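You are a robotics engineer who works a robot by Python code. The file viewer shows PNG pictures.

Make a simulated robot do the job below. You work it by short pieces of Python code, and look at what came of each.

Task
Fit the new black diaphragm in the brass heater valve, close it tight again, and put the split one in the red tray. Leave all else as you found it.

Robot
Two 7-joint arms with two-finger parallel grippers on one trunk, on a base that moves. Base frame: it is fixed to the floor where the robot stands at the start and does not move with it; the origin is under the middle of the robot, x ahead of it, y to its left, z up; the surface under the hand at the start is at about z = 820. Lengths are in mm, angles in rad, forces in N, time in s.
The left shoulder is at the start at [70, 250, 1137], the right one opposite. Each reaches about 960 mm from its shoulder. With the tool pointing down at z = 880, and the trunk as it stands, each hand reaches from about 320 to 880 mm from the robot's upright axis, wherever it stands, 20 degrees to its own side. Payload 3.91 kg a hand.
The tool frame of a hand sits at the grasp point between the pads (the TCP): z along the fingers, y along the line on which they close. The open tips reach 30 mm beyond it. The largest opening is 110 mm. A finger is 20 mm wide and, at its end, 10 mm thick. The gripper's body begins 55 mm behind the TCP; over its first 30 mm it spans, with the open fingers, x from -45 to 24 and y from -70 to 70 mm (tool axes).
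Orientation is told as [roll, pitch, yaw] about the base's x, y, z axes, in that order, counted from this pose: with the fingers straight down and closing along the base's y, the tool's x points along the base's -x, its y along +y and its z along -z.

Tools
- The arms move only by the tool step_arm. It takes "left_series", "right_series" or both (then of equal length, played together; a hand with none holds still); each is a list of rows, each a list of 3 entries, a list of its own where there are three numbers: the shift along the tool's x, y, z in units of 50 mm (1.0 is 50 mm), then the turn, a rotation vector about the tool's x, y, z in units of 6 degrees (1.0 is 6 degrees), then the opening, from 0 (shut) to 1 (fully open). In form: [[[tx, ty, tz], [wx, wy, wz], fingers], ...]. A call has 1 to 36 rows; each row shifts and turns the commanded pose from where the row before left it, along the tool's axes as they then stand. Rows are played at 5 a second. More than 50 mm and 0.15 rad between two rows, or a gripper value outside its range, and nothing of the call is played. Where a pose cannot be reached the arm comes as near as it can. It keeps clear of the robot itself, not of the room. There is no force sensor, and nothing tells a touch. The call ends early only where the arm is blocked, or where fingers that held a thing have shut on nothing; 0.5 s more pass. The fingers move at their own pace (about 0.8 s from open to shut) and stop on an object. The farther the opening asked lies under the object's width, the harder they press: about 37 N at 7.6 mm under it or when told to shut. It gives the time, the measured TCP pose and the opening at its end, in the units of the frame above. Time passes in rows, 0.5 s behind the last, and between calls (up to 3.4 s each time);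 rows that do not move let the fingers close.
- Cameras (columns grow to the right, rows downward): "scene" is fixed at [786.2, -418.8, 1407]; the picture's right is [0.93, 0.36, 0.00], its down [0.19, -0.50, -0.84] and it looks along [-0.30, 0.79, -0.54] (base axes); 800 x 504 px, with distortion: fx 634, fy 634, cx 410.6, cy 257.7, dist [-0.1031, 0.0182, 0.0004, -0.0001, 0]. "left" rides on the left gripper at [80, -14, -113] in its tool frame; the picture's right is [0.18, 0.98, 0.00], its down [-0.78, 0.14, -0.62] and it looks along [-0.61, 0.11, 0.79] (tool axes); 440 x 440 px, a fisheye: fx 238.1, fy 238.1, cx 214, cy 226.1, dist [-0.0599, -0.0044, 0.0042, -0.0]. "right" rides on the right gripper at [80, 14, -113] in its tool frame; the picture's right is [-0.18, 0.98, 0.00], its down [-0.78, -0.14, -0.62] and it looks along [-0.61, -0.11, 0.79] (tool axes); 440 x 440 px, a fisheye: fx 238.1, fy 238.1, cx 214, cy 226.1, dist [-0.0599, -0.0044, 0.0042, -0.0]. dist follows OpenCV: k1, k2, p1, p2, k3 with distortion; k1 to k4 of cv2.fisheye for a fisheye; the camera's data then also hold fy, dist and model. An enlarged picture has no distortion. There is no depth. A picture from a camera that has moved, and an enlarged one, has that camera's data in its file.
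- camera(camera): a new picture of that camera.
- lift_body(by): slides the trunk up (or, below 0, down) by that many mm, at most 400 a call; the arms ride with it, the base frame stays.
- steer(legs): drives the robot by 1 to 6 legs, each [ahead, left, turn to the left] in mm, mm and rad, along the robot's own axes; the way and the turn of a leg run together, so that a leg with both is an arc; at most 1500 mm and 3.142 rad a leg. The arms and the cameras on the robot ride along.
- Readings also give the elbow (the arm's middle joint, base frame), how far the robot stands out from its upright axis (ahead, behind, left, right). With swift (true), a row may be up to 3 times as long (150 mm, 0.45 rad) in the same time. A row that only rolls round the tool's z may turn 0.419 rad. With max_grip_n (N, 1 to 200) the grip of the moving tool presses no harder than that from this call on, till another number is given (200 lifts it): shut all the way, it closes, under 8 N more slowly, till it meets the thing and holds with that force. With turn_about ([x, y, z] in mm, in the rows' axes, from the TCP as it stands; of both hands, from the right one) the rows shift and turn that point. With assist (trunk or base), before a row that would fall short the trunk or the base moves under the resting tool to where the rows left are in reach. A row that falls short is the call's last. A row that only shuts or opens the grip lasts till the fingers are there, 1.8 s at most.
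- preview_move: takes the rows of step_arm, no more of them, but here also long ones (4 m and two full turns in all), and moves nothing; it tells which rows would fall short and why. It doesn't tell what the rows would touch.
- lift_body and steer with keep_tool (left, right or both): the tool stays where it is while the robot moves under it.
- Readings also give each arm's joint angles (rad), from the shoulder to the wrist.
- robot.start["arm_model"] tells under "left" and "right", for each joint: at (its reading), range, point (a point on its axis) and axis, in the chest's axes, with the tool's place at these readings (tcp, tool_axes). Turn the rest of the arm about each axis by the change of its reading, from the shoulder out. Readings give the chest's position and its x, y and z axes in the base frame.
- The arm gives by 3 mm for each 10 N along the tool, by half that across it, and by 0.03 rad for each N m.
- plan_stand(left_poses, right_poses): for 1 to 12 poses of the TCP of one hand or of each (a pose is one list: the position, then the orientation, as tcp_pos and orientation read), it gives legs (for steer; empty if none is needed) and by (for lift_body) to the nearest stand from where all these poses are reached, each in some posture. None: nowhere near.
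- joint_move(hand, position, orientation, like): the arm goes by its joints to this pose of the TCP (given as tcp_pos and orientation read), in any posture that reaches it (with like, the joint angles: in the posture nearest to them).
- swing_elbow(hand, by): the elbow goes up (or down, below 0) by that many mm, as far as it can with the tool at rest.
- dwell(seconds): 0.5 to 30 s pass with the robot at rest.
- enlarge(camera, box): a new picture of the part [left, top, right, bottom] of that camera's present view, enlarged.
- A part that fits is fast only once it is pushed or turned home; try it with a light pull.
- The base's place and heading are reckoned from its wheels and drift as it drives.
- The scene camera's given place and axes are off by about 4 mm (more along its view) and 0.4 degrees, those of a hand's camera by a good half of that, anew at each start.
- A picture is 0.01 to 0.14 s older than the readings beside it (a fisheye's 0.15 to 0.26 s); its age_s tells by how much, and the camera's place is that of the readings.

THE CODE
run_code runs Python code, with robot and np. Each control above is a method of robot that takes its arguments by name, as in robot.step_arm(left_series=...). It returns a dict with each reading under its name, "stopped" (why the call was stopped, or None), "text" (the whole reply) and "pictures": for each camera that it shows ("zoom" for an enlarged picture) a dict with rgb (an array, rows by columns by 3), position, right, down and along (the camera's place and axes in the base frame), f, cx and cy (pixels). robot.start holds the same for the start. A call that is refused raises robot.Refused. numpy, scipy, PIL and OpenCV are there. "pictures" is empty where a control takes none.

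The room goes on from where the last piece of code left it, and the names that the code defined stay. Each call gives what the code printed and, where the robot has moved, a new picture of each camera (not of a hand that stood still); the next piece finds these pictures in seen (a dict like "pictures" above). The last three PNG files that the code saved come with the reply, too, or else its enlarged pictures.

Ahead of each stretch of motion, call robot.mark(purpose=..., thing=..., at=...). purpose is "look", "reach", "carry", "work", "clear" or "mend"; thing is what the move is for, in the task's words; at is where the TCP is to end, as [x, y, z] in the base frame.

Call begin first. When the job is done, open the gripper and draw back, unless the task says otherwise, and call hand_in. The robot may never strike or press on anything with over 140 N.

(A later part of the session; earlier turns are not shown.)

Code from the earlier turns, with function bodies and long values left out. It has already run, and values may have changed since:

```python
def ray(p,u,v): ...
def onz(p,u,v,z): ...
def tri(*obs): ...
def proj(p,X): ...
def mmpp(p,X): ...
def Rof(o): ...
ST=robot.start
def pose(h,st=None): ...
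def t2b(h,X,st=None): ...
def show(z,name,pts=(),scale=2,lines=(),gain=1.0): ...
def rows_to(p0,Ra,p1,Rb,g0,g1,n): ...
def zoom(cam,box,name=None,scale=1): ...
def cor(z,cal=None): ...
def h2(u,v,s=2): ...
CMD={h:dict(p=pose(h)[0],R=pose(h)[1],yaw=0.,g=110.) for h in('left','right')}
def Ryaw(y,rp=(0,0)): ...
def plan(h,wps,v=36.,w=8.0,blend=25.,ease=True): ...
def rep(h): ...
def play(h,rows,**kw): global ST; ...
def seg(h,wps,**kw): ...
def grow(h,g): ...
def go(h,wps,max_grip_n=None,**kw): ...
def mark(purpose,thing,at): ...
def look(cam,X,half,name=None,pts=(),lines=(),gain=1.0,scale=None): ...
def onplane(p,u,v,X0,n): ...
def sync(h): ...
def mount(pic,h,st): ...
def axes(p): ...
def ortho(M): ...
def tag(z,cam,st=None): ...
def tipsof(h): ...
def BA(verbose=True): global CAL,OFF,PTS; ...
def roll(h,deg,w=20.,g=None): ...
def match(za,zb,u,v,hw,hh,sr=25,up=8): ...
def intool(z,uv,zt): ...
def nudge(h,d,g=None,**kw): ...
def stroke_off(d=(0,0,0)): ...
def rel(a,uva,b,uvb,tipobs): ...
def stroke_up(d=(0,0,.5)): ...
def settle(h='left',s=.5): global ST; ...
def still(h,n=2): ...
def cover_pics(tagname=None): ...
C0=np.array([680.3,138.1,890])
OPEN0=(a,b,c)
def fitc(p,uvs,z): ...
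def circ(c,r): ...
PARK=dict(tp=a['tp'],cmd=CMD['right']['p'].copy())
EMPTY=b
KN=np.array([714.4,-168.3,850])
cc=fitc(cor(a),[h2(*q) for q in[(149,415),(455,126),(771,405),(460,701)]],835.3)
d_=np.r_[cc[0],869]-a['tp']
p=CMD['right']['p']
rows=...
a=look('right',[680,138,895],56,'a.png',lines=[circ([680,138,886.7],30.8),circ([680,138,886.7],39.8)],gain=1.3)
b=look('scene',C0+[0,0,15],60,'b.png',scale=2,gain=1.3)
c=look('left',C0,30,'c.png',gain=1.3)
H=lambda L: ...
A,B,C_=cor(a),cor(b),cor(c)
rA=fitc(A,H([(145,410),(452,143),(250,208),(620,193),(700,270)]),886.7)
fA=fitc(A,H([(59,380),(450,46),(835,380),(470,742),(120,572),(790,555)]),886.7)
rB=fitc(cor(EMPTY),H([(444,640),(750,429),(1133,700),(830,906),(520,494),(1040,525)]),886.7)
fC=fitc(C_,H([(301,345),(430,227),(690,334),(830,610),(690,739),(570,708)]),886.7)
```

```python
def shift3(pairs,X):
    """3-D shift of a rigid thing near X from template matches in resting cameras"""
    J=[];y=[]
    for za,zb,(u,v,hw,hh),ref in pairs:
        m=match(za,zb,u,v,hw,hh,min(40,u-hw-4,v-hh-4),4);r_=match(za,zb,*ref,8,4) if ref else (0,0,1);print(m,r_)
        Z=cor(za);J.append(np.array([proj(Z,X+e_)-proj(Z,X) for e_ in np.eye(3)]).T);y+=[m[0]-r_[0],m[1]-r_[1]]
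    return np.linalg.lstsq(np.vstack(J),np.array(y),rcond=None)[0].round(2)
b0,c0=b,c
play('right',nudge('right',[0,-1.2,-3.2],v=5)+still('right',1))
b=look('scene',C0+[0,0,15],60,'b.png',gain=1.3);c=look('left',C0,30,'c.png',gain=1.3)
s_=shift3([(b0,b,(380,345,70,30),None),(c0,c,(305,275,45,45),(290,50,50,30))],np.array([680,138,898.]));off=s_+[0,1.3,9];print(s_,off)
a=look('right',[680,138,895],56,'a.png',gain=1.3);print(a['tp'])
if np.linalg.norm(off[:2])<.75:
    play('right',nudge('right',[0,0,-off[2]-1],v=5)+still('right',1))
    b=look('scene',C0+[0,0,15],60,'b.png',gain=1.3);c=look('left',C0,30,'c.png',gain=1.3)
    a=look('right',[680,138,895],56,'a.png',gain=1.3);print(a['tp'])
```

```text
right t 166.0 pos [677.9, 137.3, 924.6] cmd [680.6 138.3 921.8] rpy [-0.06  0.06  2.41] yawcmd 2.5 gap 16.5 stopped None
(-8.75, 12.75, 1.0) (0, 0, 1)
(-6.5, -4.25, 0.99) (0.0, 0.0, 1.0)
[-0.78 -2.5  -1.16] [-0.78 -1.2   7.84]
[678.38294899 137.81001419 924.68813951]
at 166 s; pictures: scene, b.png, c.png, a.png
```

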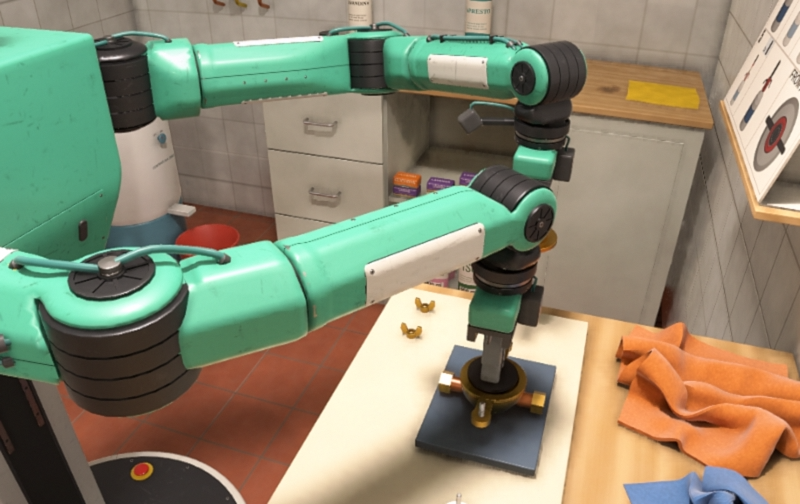

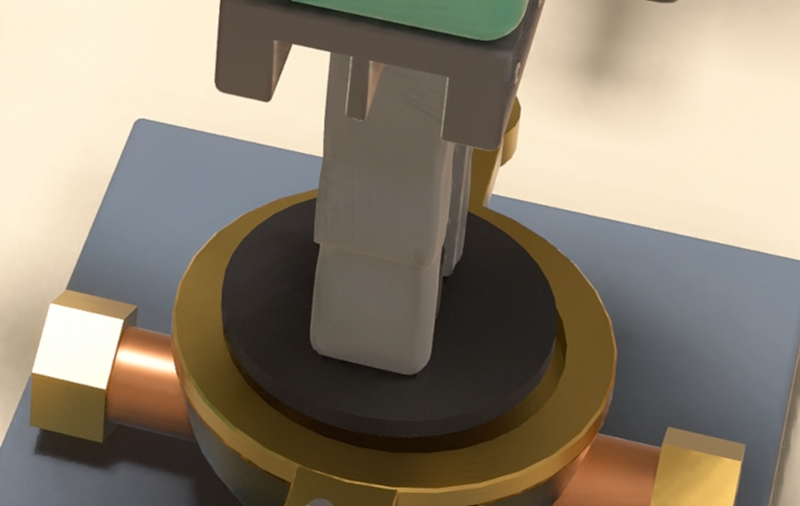

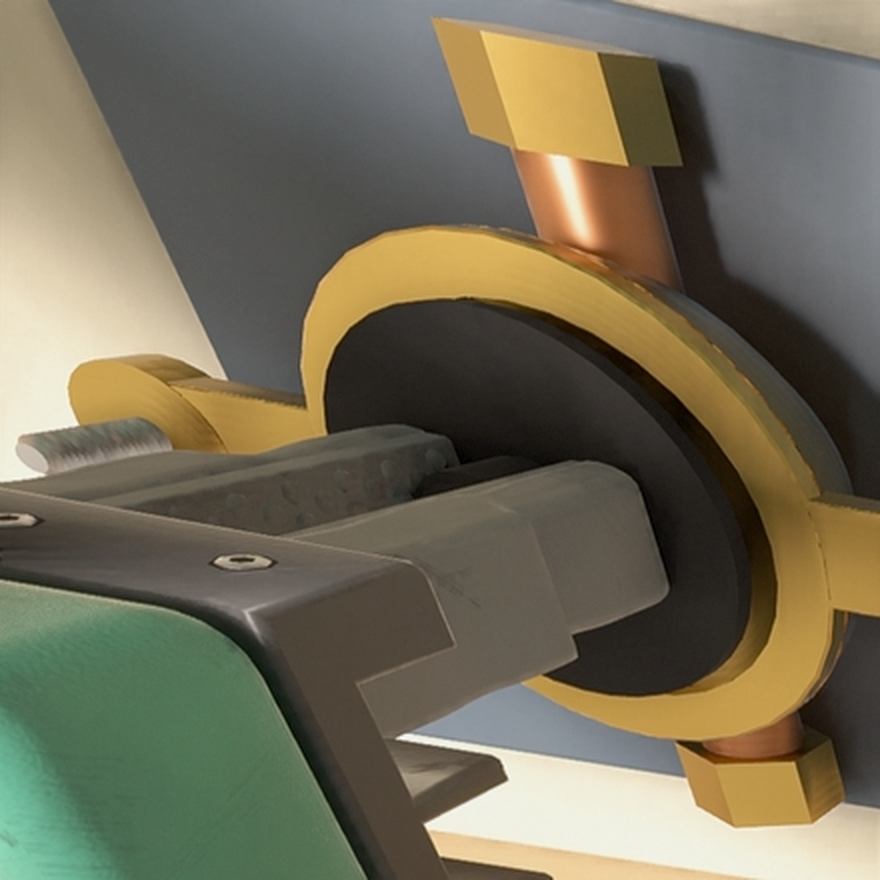

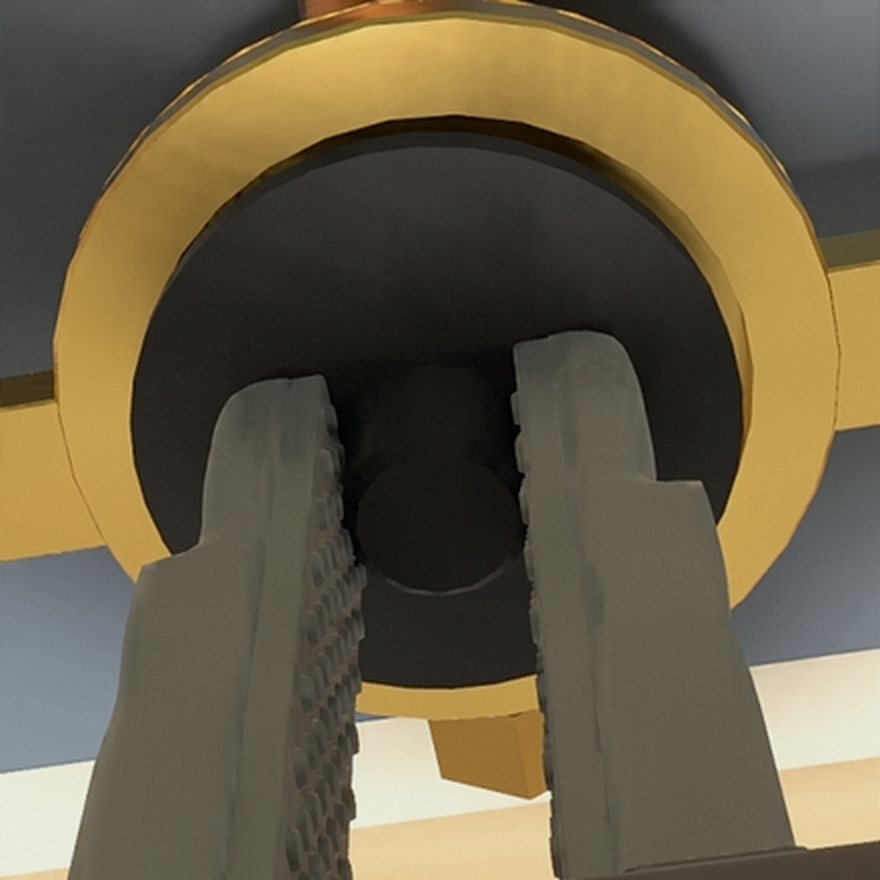

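```python
def disc_off():
    global a,b,c
    b=look('scene',C0+[0,0,15],60,'b.png',gain=1.3);c=look('left',C0,30,'c.png',gain=1.3)
    off=shift3([(b0,b,(380,345,70,30),None),(c0,c,(305,275,45,45),(290,50,50,30))],np.array([680,138,898.]))+[0,1.3,9]
    a=look('right',[680,138,895],56,'a.png',gain=1.3);print('off',off,a['tp']);return off
play('right',nudge('right',[.5,.7,-2.5],v=5)+still('right',1));off=disc_off()
if np.linalg.norm(off[:2])<.85:
    play('right',nudge('right',[-off[0]*.5,-off[1]*.5,-off[2]-.6],v=5)+still('right',1));off=disc_off()
```

```text
right t 167.0 pos [679.1, 138.6, 920.6] cmd [681.1 139.  919.3] rpy [-0.06  0.06  2.41] yawcmd 2.5 gap 16.5 stopped None
(-7.75, 23.5, 1.0) (0, 0, 1)
(2.25, -5.75, 0.99) (-0.25, -0.25, 1.0)
off [-0.54 -0.64  4.85] [678.51125178 138.44687198 921.20961366]
right t 167.9 pos [680.0, 139.1, 917.9] cmd [681.4 139.3 913.8] rpy [-0.11  0.17  2.41] yawcmd 2.5 gap 16.5 stopped None
(-2.5, 40.0, 0.97) (0, 0, 1)
(8.15, -7.55, 0.97) (-4.1, -3.3, 1.0)
off [ 0.67 -0.58  1.24] [679.52629939 138.78484577 917.56487718]
at 168 s; pictures: scene, right, b.png, c.png, a.png
```

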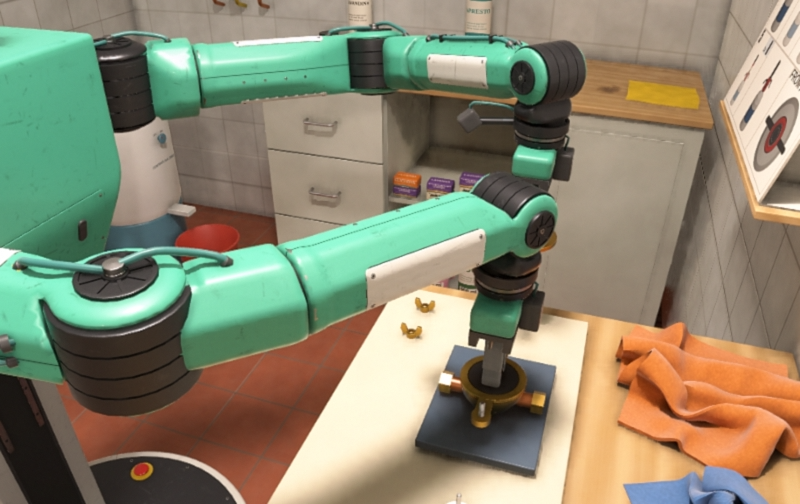

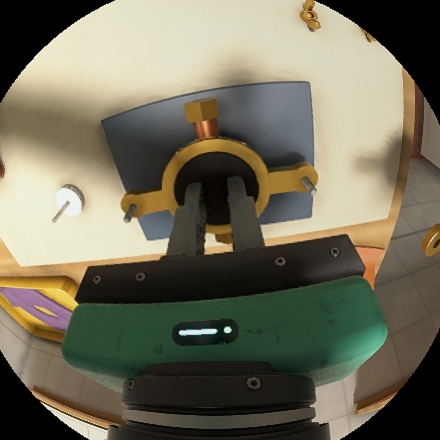

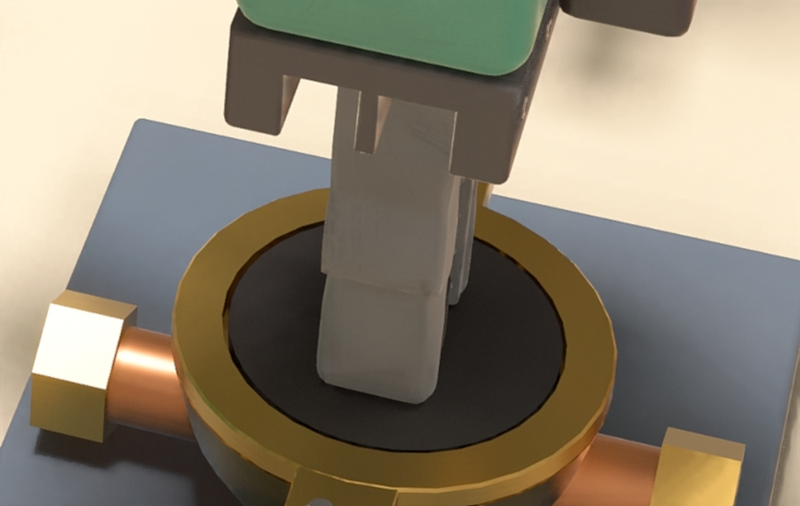

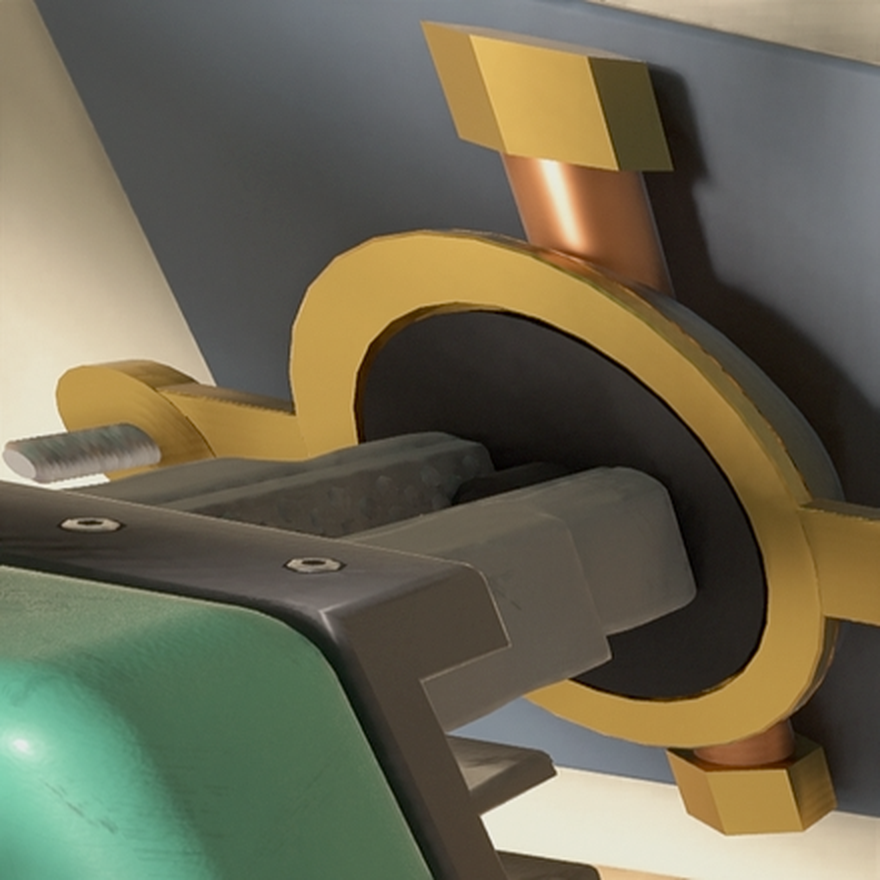

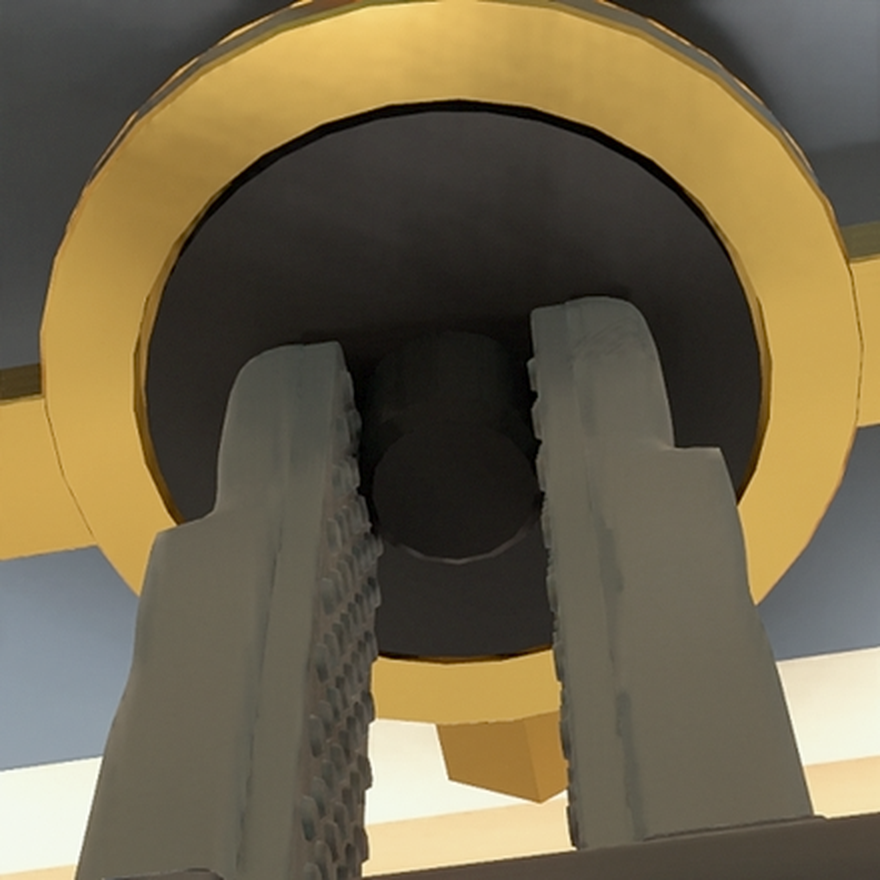

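```python
mark('clear','new diaphragm in the valve',[679,138,965])
play('right',nudge('right',[0,0,1.2])+grow('right',32))
mark('reach','push plate with the pin',[690,-31,864])
p=CMD['right']['p'];q=PARK['cmd']
play('right',seg('right',[(p+[0,0,50],None,None),([q[0],q[1],958],None,54),([q[0],q[1],880],None,54)],v=32,blend=18)+still('right',2))
a=look('right',[690,-31,842],50,'a.png',lines=[circ([690,-31,841.3],19)]);print(a['tp'])
c=look('left',C0,30,'c.png',gain=1.5)
d=look('right',C0,36,'b.png',gain=1.5)
```

```text
right t 168.8 pos [680.9, 139.0, 916.9] cmd [681.4 139.3 915. ] rpy [ 0.06 -0.34  2.46] yawcmd 2.5 gap 31.5 stopped None
right t 171.5 pos [690.1, -30.2, 882.1] cmd [692. -29. 880.] rpy [-0.17 -0.23  2.58] yawcmd 2.5 gap 53.7 stopped None
[690.1889743  -29.77273755 881.75056698]
at 172 s; pictures: scene, right, a.png, c.png, b.png
```

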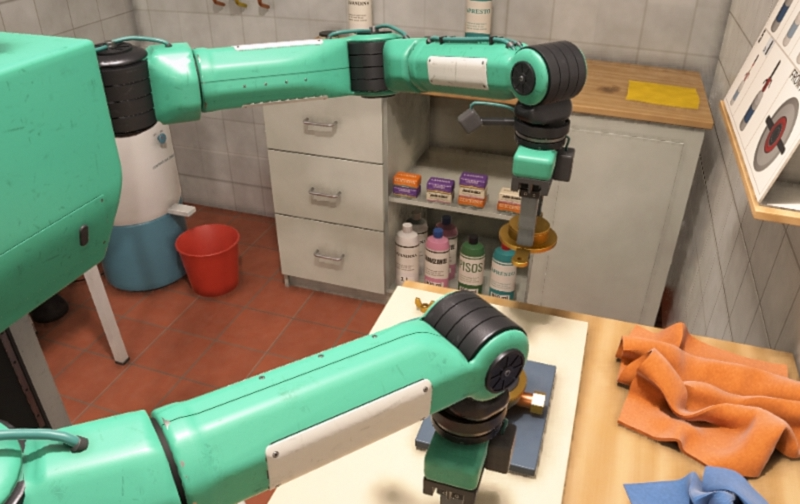

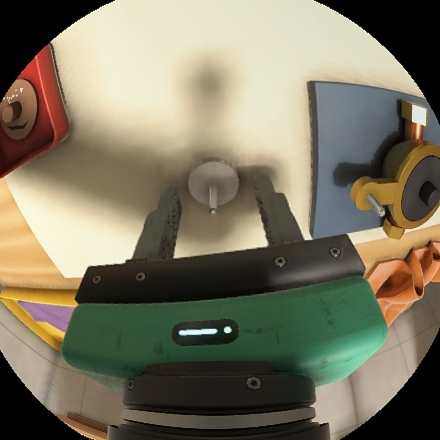

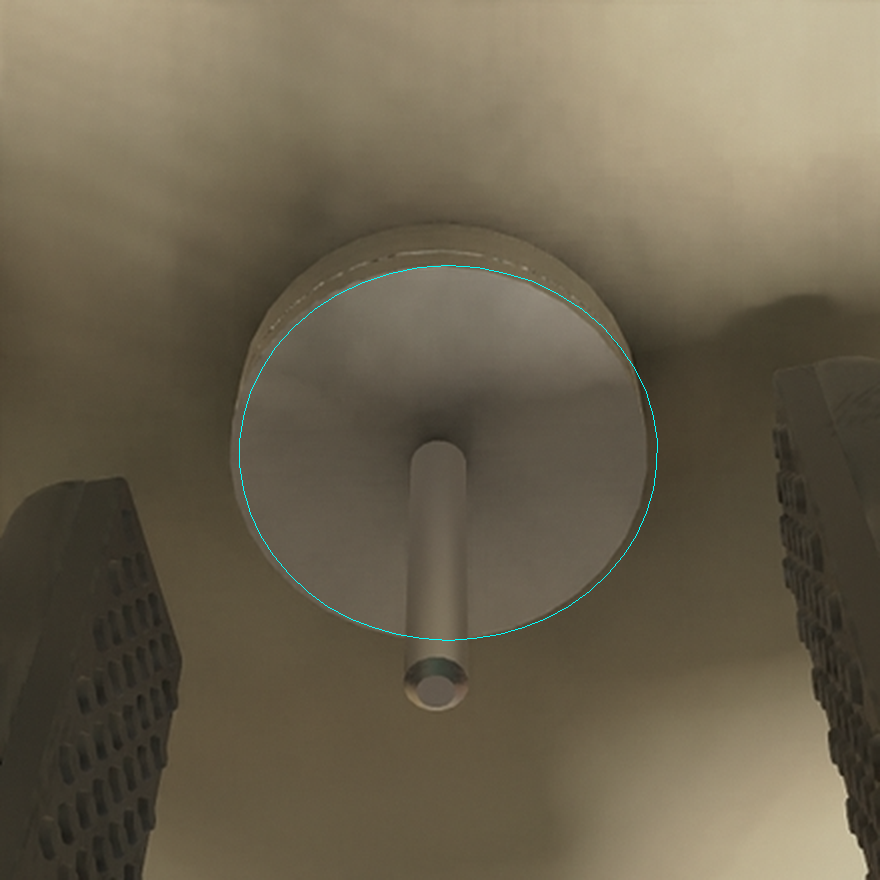

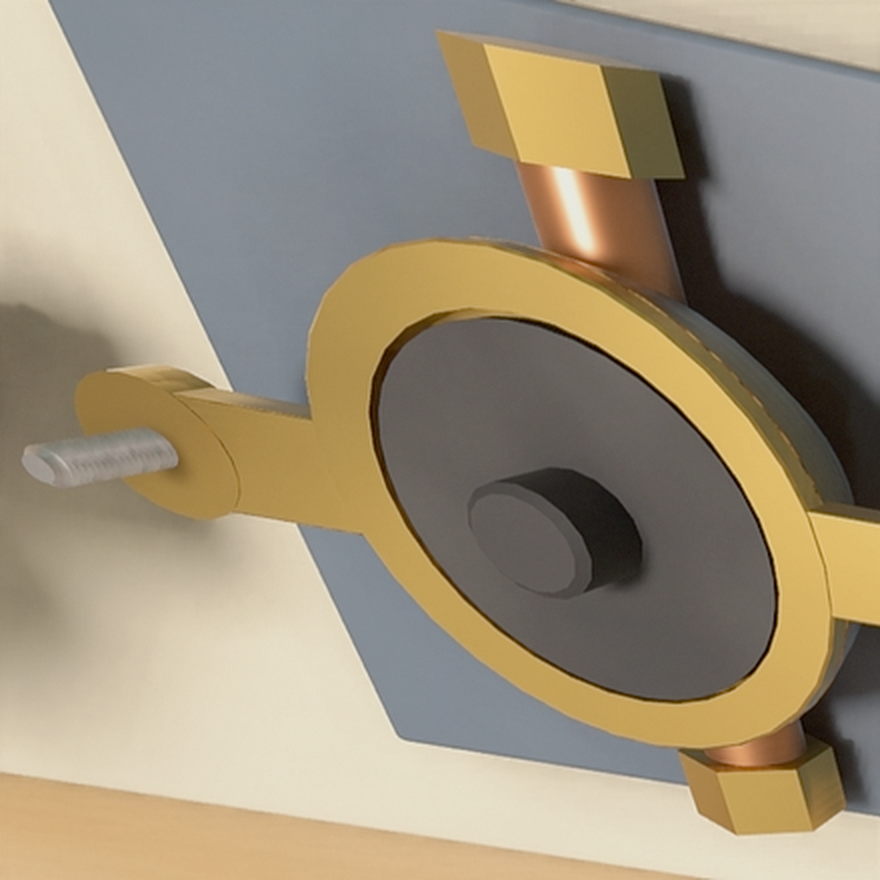

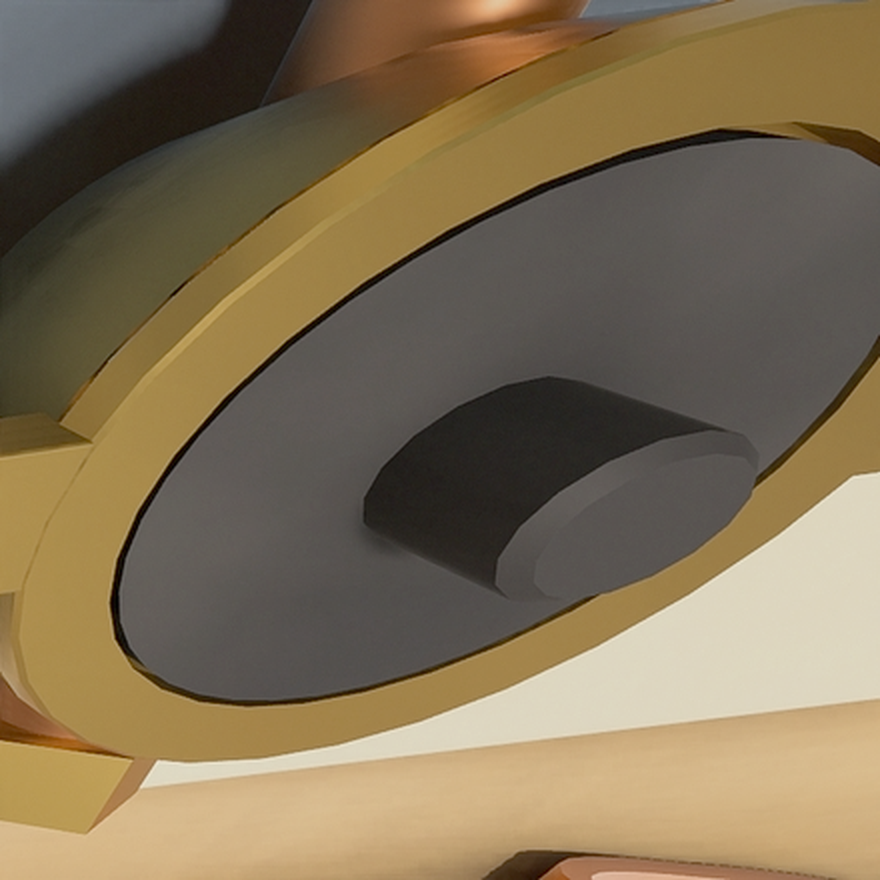

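```python
play('right',nudge('right',[-.4,-1.2,-18],48,v=12)+grow('right',0),max_grip_n=20)
a=look('right',[690,-31,842],50);print(a['tp'])
assert 35<ST['right_finger_gap']<39.5
mark('carry','push plate onto the new diaphragm',[680.2,138.1,926])
p=CMD['right']['p']
rows=seg('right',[(p+[0,0,100],None,None),([682.2,139,965],None,None),([682.2,139,944],None,None)],v=32,blend=20)+nudge('right',[0,0,-10],v=7)
play('right',rows+still('right',2))
def plate_pics():
    global a,b,c
    a=look('right',[680,138,910],56,'a.png',lines=[circ([680,138,886.7],30.8),circ([680,138,886.7],39.8)],gain=1.3);print(a['tp'])
    b=look('scene',C0+[0,0,15],60,'b.png',scale=2,gain=1.3)
    c=look('left',C0,30,'c.png',gain=1.3)
plate_pics()
```

```text
right t 173.5 pos [692.1, -30.4, 864.5] cmd [691.6 -30.2 862. ] rpy [-0.11  0.    2.52] yawcmd 2.5 gap 37.0 stopped None
[691.02087061 -30.51597665 864.65781572]
right t 177.0 pos [681.0, 137.9, 936.0] cmd [682.2 139.  934. ] rpy [-0.11  0.    2.52] yawcmd 2.5 gap 37.0 stopped None
[680.61508737 136.81950915 936.5407948 ]
at 177 s; pictures: scene, right, a.png, b.png, c.png
```

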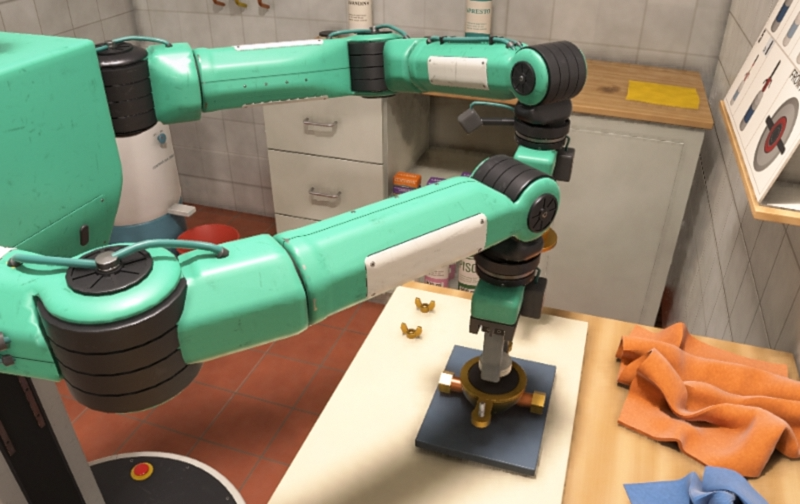

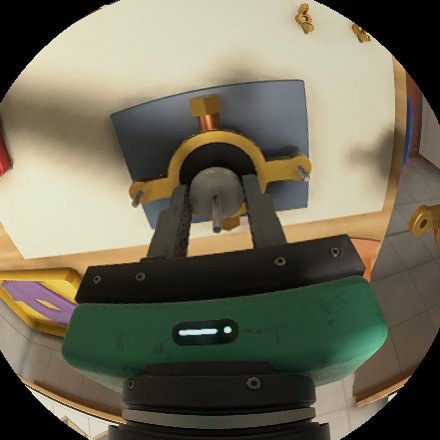

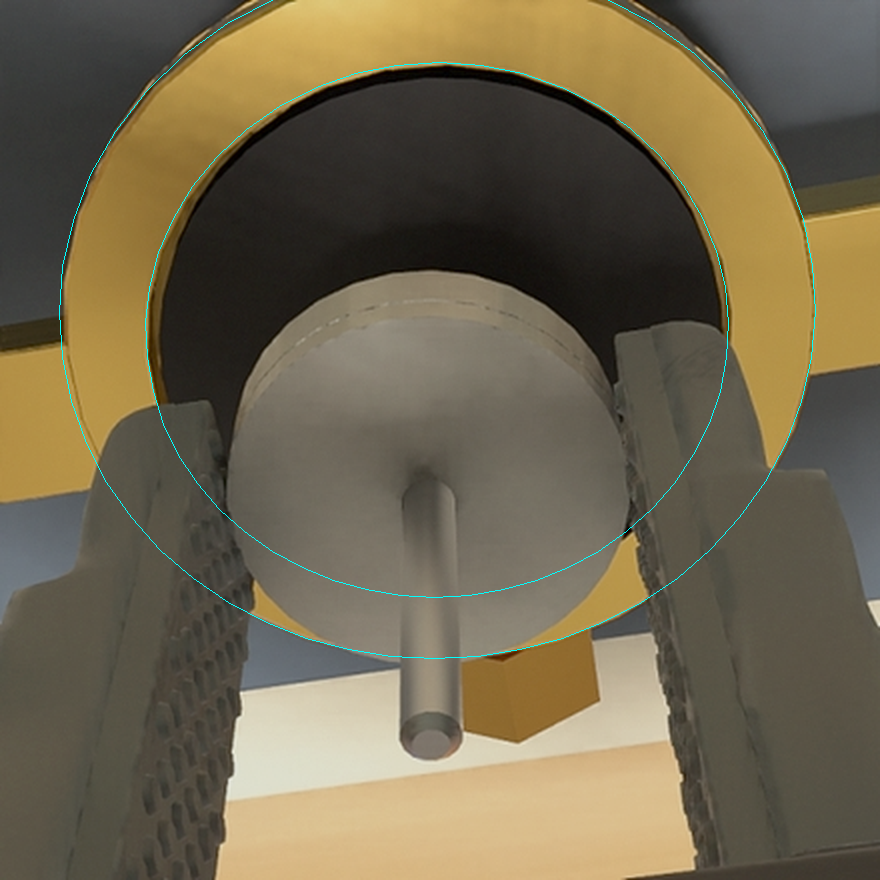

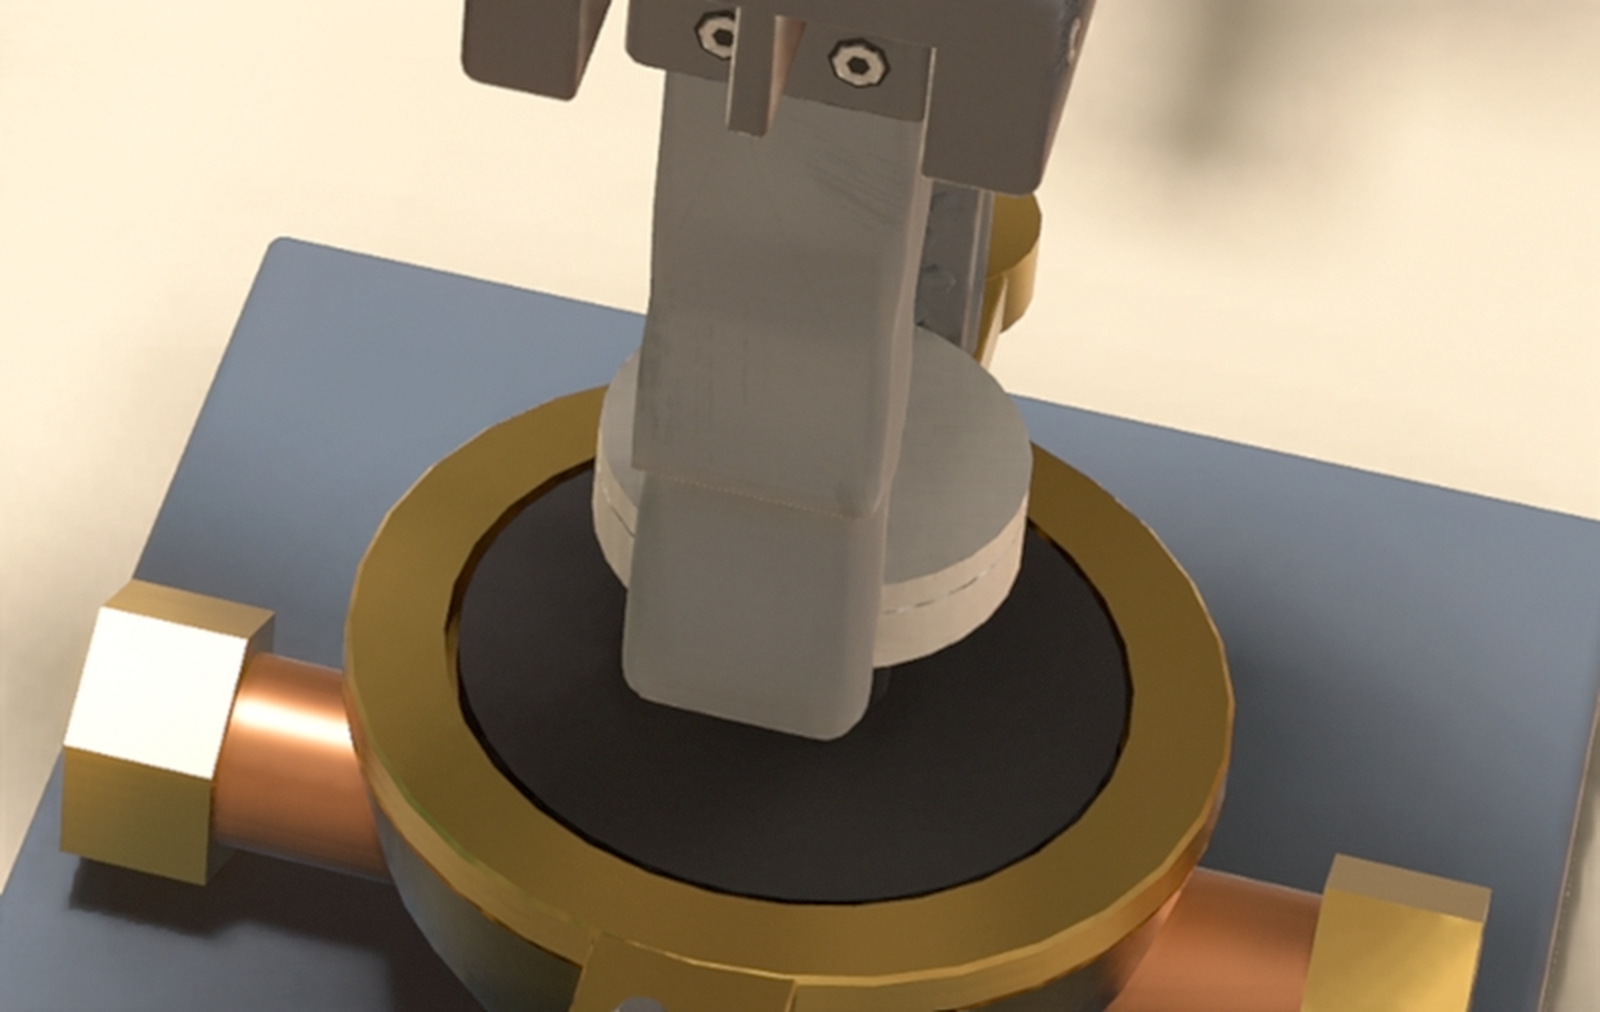

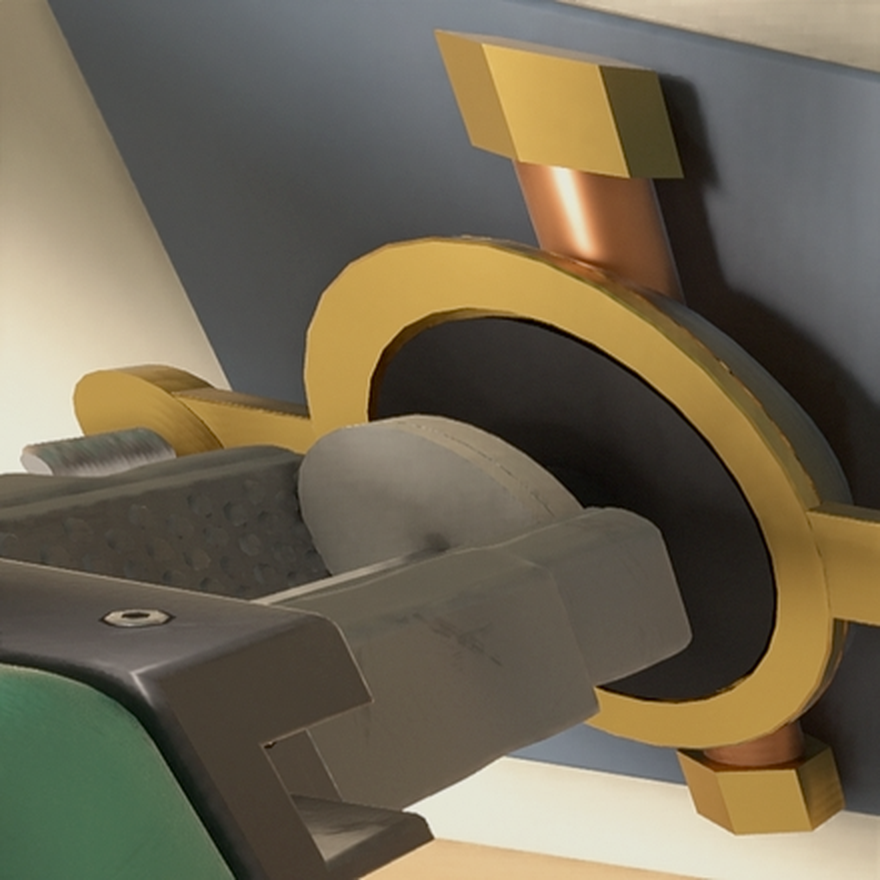

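```python
A,B,C_=cor(a),cor(b),cor(c)
rA=fitc(A,H([(148,330),(440,65),(729,320),(230,140),(630,118)]),886.7)
nB=fitc(B,H([(459,645),(530,503),(1127,700),(835,901),(1060,553)]),886.2)
print(rA,rB,nB)
for z_ in(912,913,914,915):
    dA=fitc(A,H([(227,490),(430,316),(629,490),(380,658),(500,652)]),z_)
    dB=fitc(B,H([(598,432),(630,357),(940,330),(1032,470),(900,582)]),z_)
    print(z_,dA[0]-rA[0],dA[1],dB[0]-rB[0],dB[1])
```

```text
(array([679.71, 138.24]), np.float64(30.73), np.float64(0.31)) (array([679.88, 138.3 ]), np.float64(31.08), np.float64(0.1)) (array([680.22, 138.69]), np.float64(30.17), np.float64(0.1))
912 [ 2.61 -1.6 ] 19.17 [0.42 1.5 ] 19.26
913 [ 2.01 -1.53] 19.04 [0.62 0.38] 19.22
914 [ 1.41 -1.45] 18.9 [ 0.82 -0.75] 19.18
915 [ 0.8  -1.38] 18.77 [ 1.03 -1.88] 19.15
at 177 s; pictures: none, as the robot has not moved
```

```python
play('right',nudge('right',[-.7,1.0,-3],v=6)+nudge('right',[0,0,-8],v=6)+still('right',1))
plate_pics()
```

```text
right t 178.3 pos [680.3, 138.1, 924.3] cmd [681.5 140.  923. ] rpy [-0.11 -0.06  2.52] yawcmd 2.5 gap 37.0 stopped None
[679.10533405 137.92764174 925.6638363 ]
at 178 s; pictures: scene, right, a.png, b.png, c.png
```

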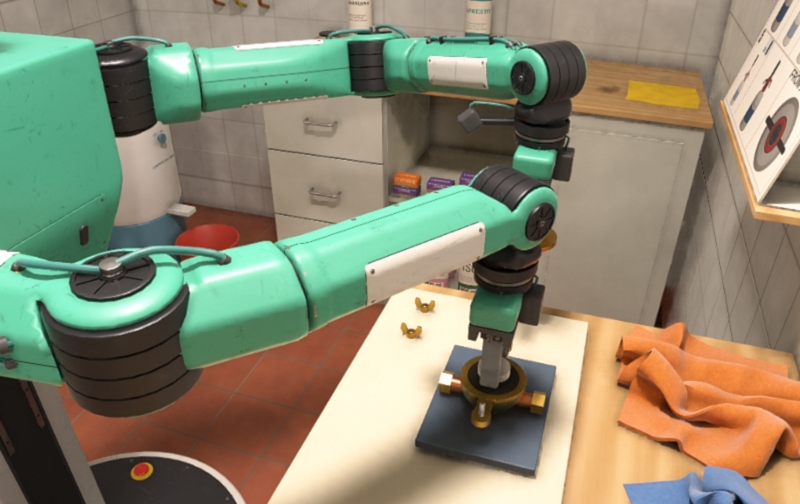

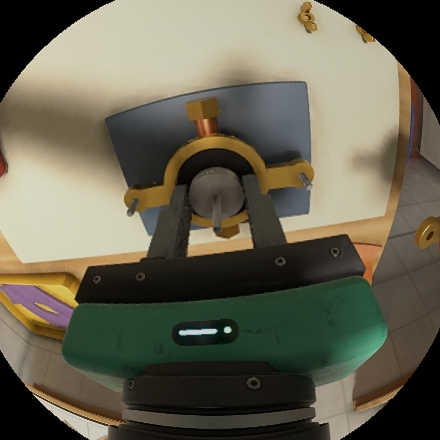

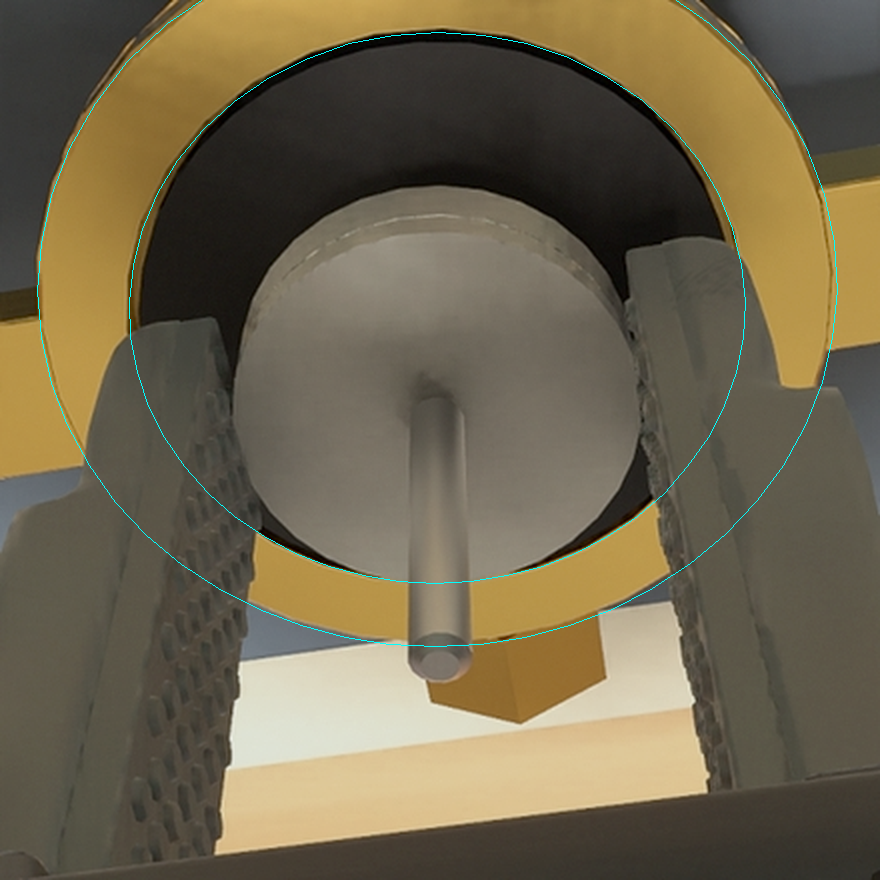

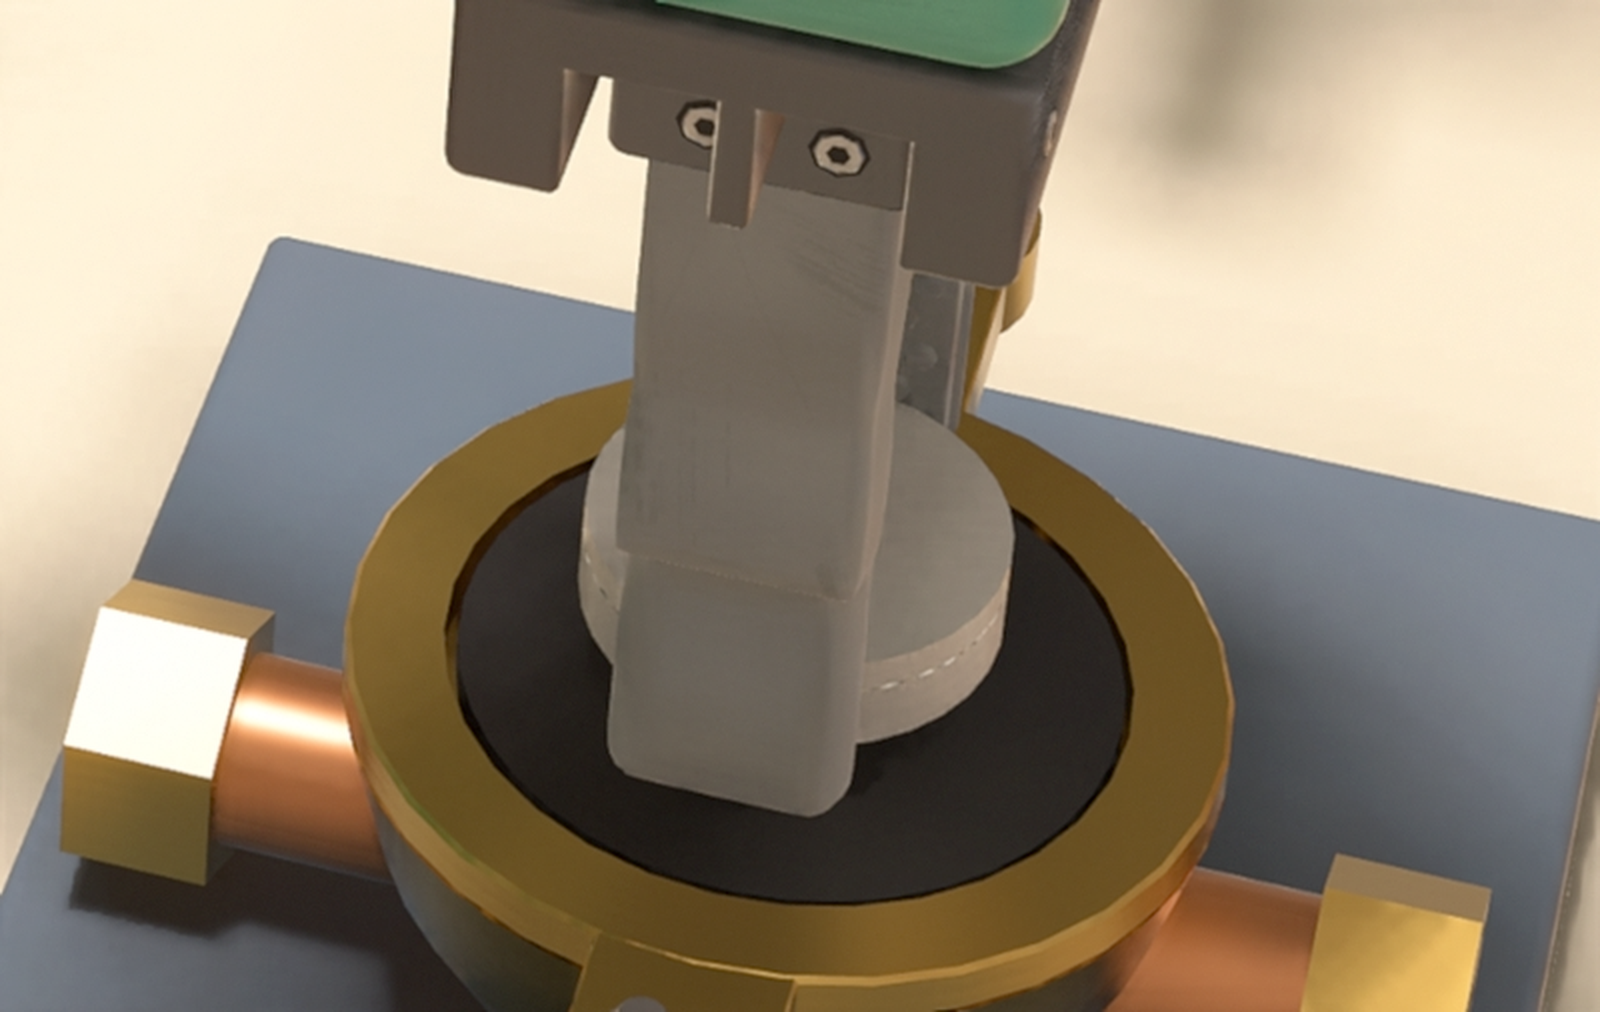

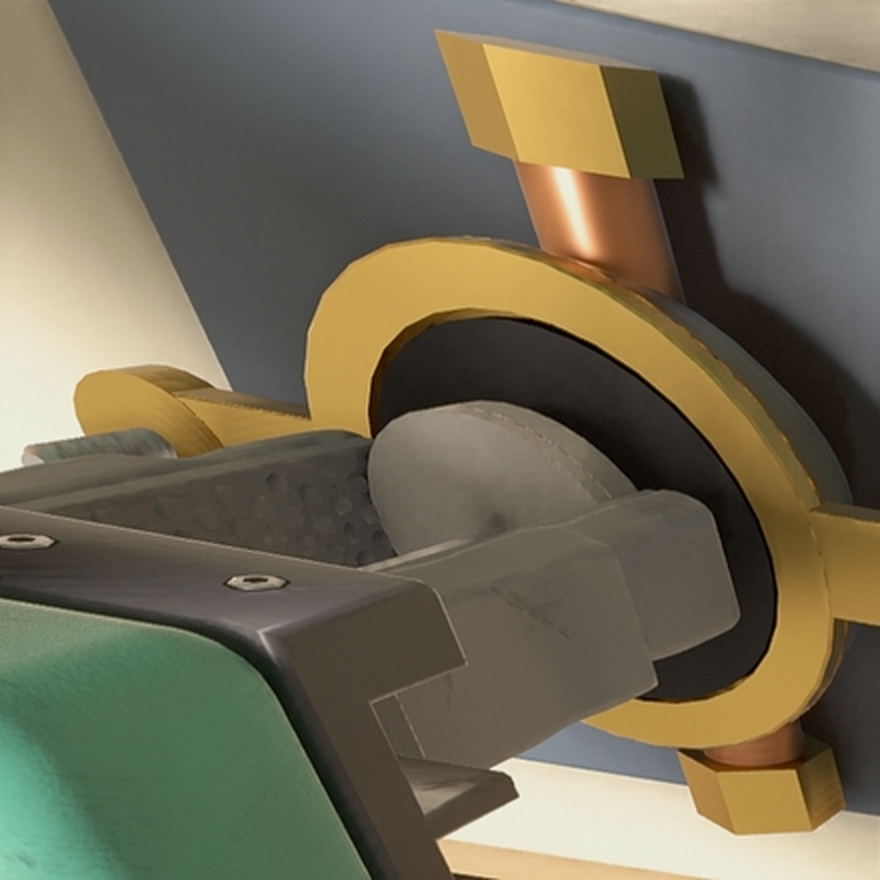

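```python
mark('clear','push plate in the valve',[580,-135,1040])
play('right',grow('right',52))
p=CMD['right']['p']
play('right',seg('right',[(p+[0,0,75],None,None),([582,-134,1038],None,None)],v=34,blend=20)+still('right',1))
b=look('scene',C0+[0,0,15],60,'b.png',scale=2);c=look('left',C0+[0,0,20],36,'c.png',[PTS['pin']]);a=look('right',C0+[0,0,25],40,'a.png',[PTS['pin'],PTS['sN'],PTS['sF']])
print(match(OPEN0[1],b,417,112,18,20),match(OPEN0[1],b,471,40,18,20,10),match(OPEN0[1],b,400,320,60,30));RV=a;SV=b
```

```text
right t 179.2 pos [680.4, 138.5, 923.2] cmd [681.5 140.  923. ] rpy [-0.11  0.    2.52] yawcmd 2.5 gap 52.3 stopped None
right t 183.0 pos [579.9, -136.0, 1038.5] cmd [ 582. -134. 1038.] rpy [-0.11  0.    2.52] yawcmd 2.5 gap 52.3 stopped None
(-1.38, -0.62, 0.96) (0.0, 0.0, 1.0) (-1.88, -0.75, 1.0)
at 183 s; pictures: scene, right, b.png, c.png, a.png
```

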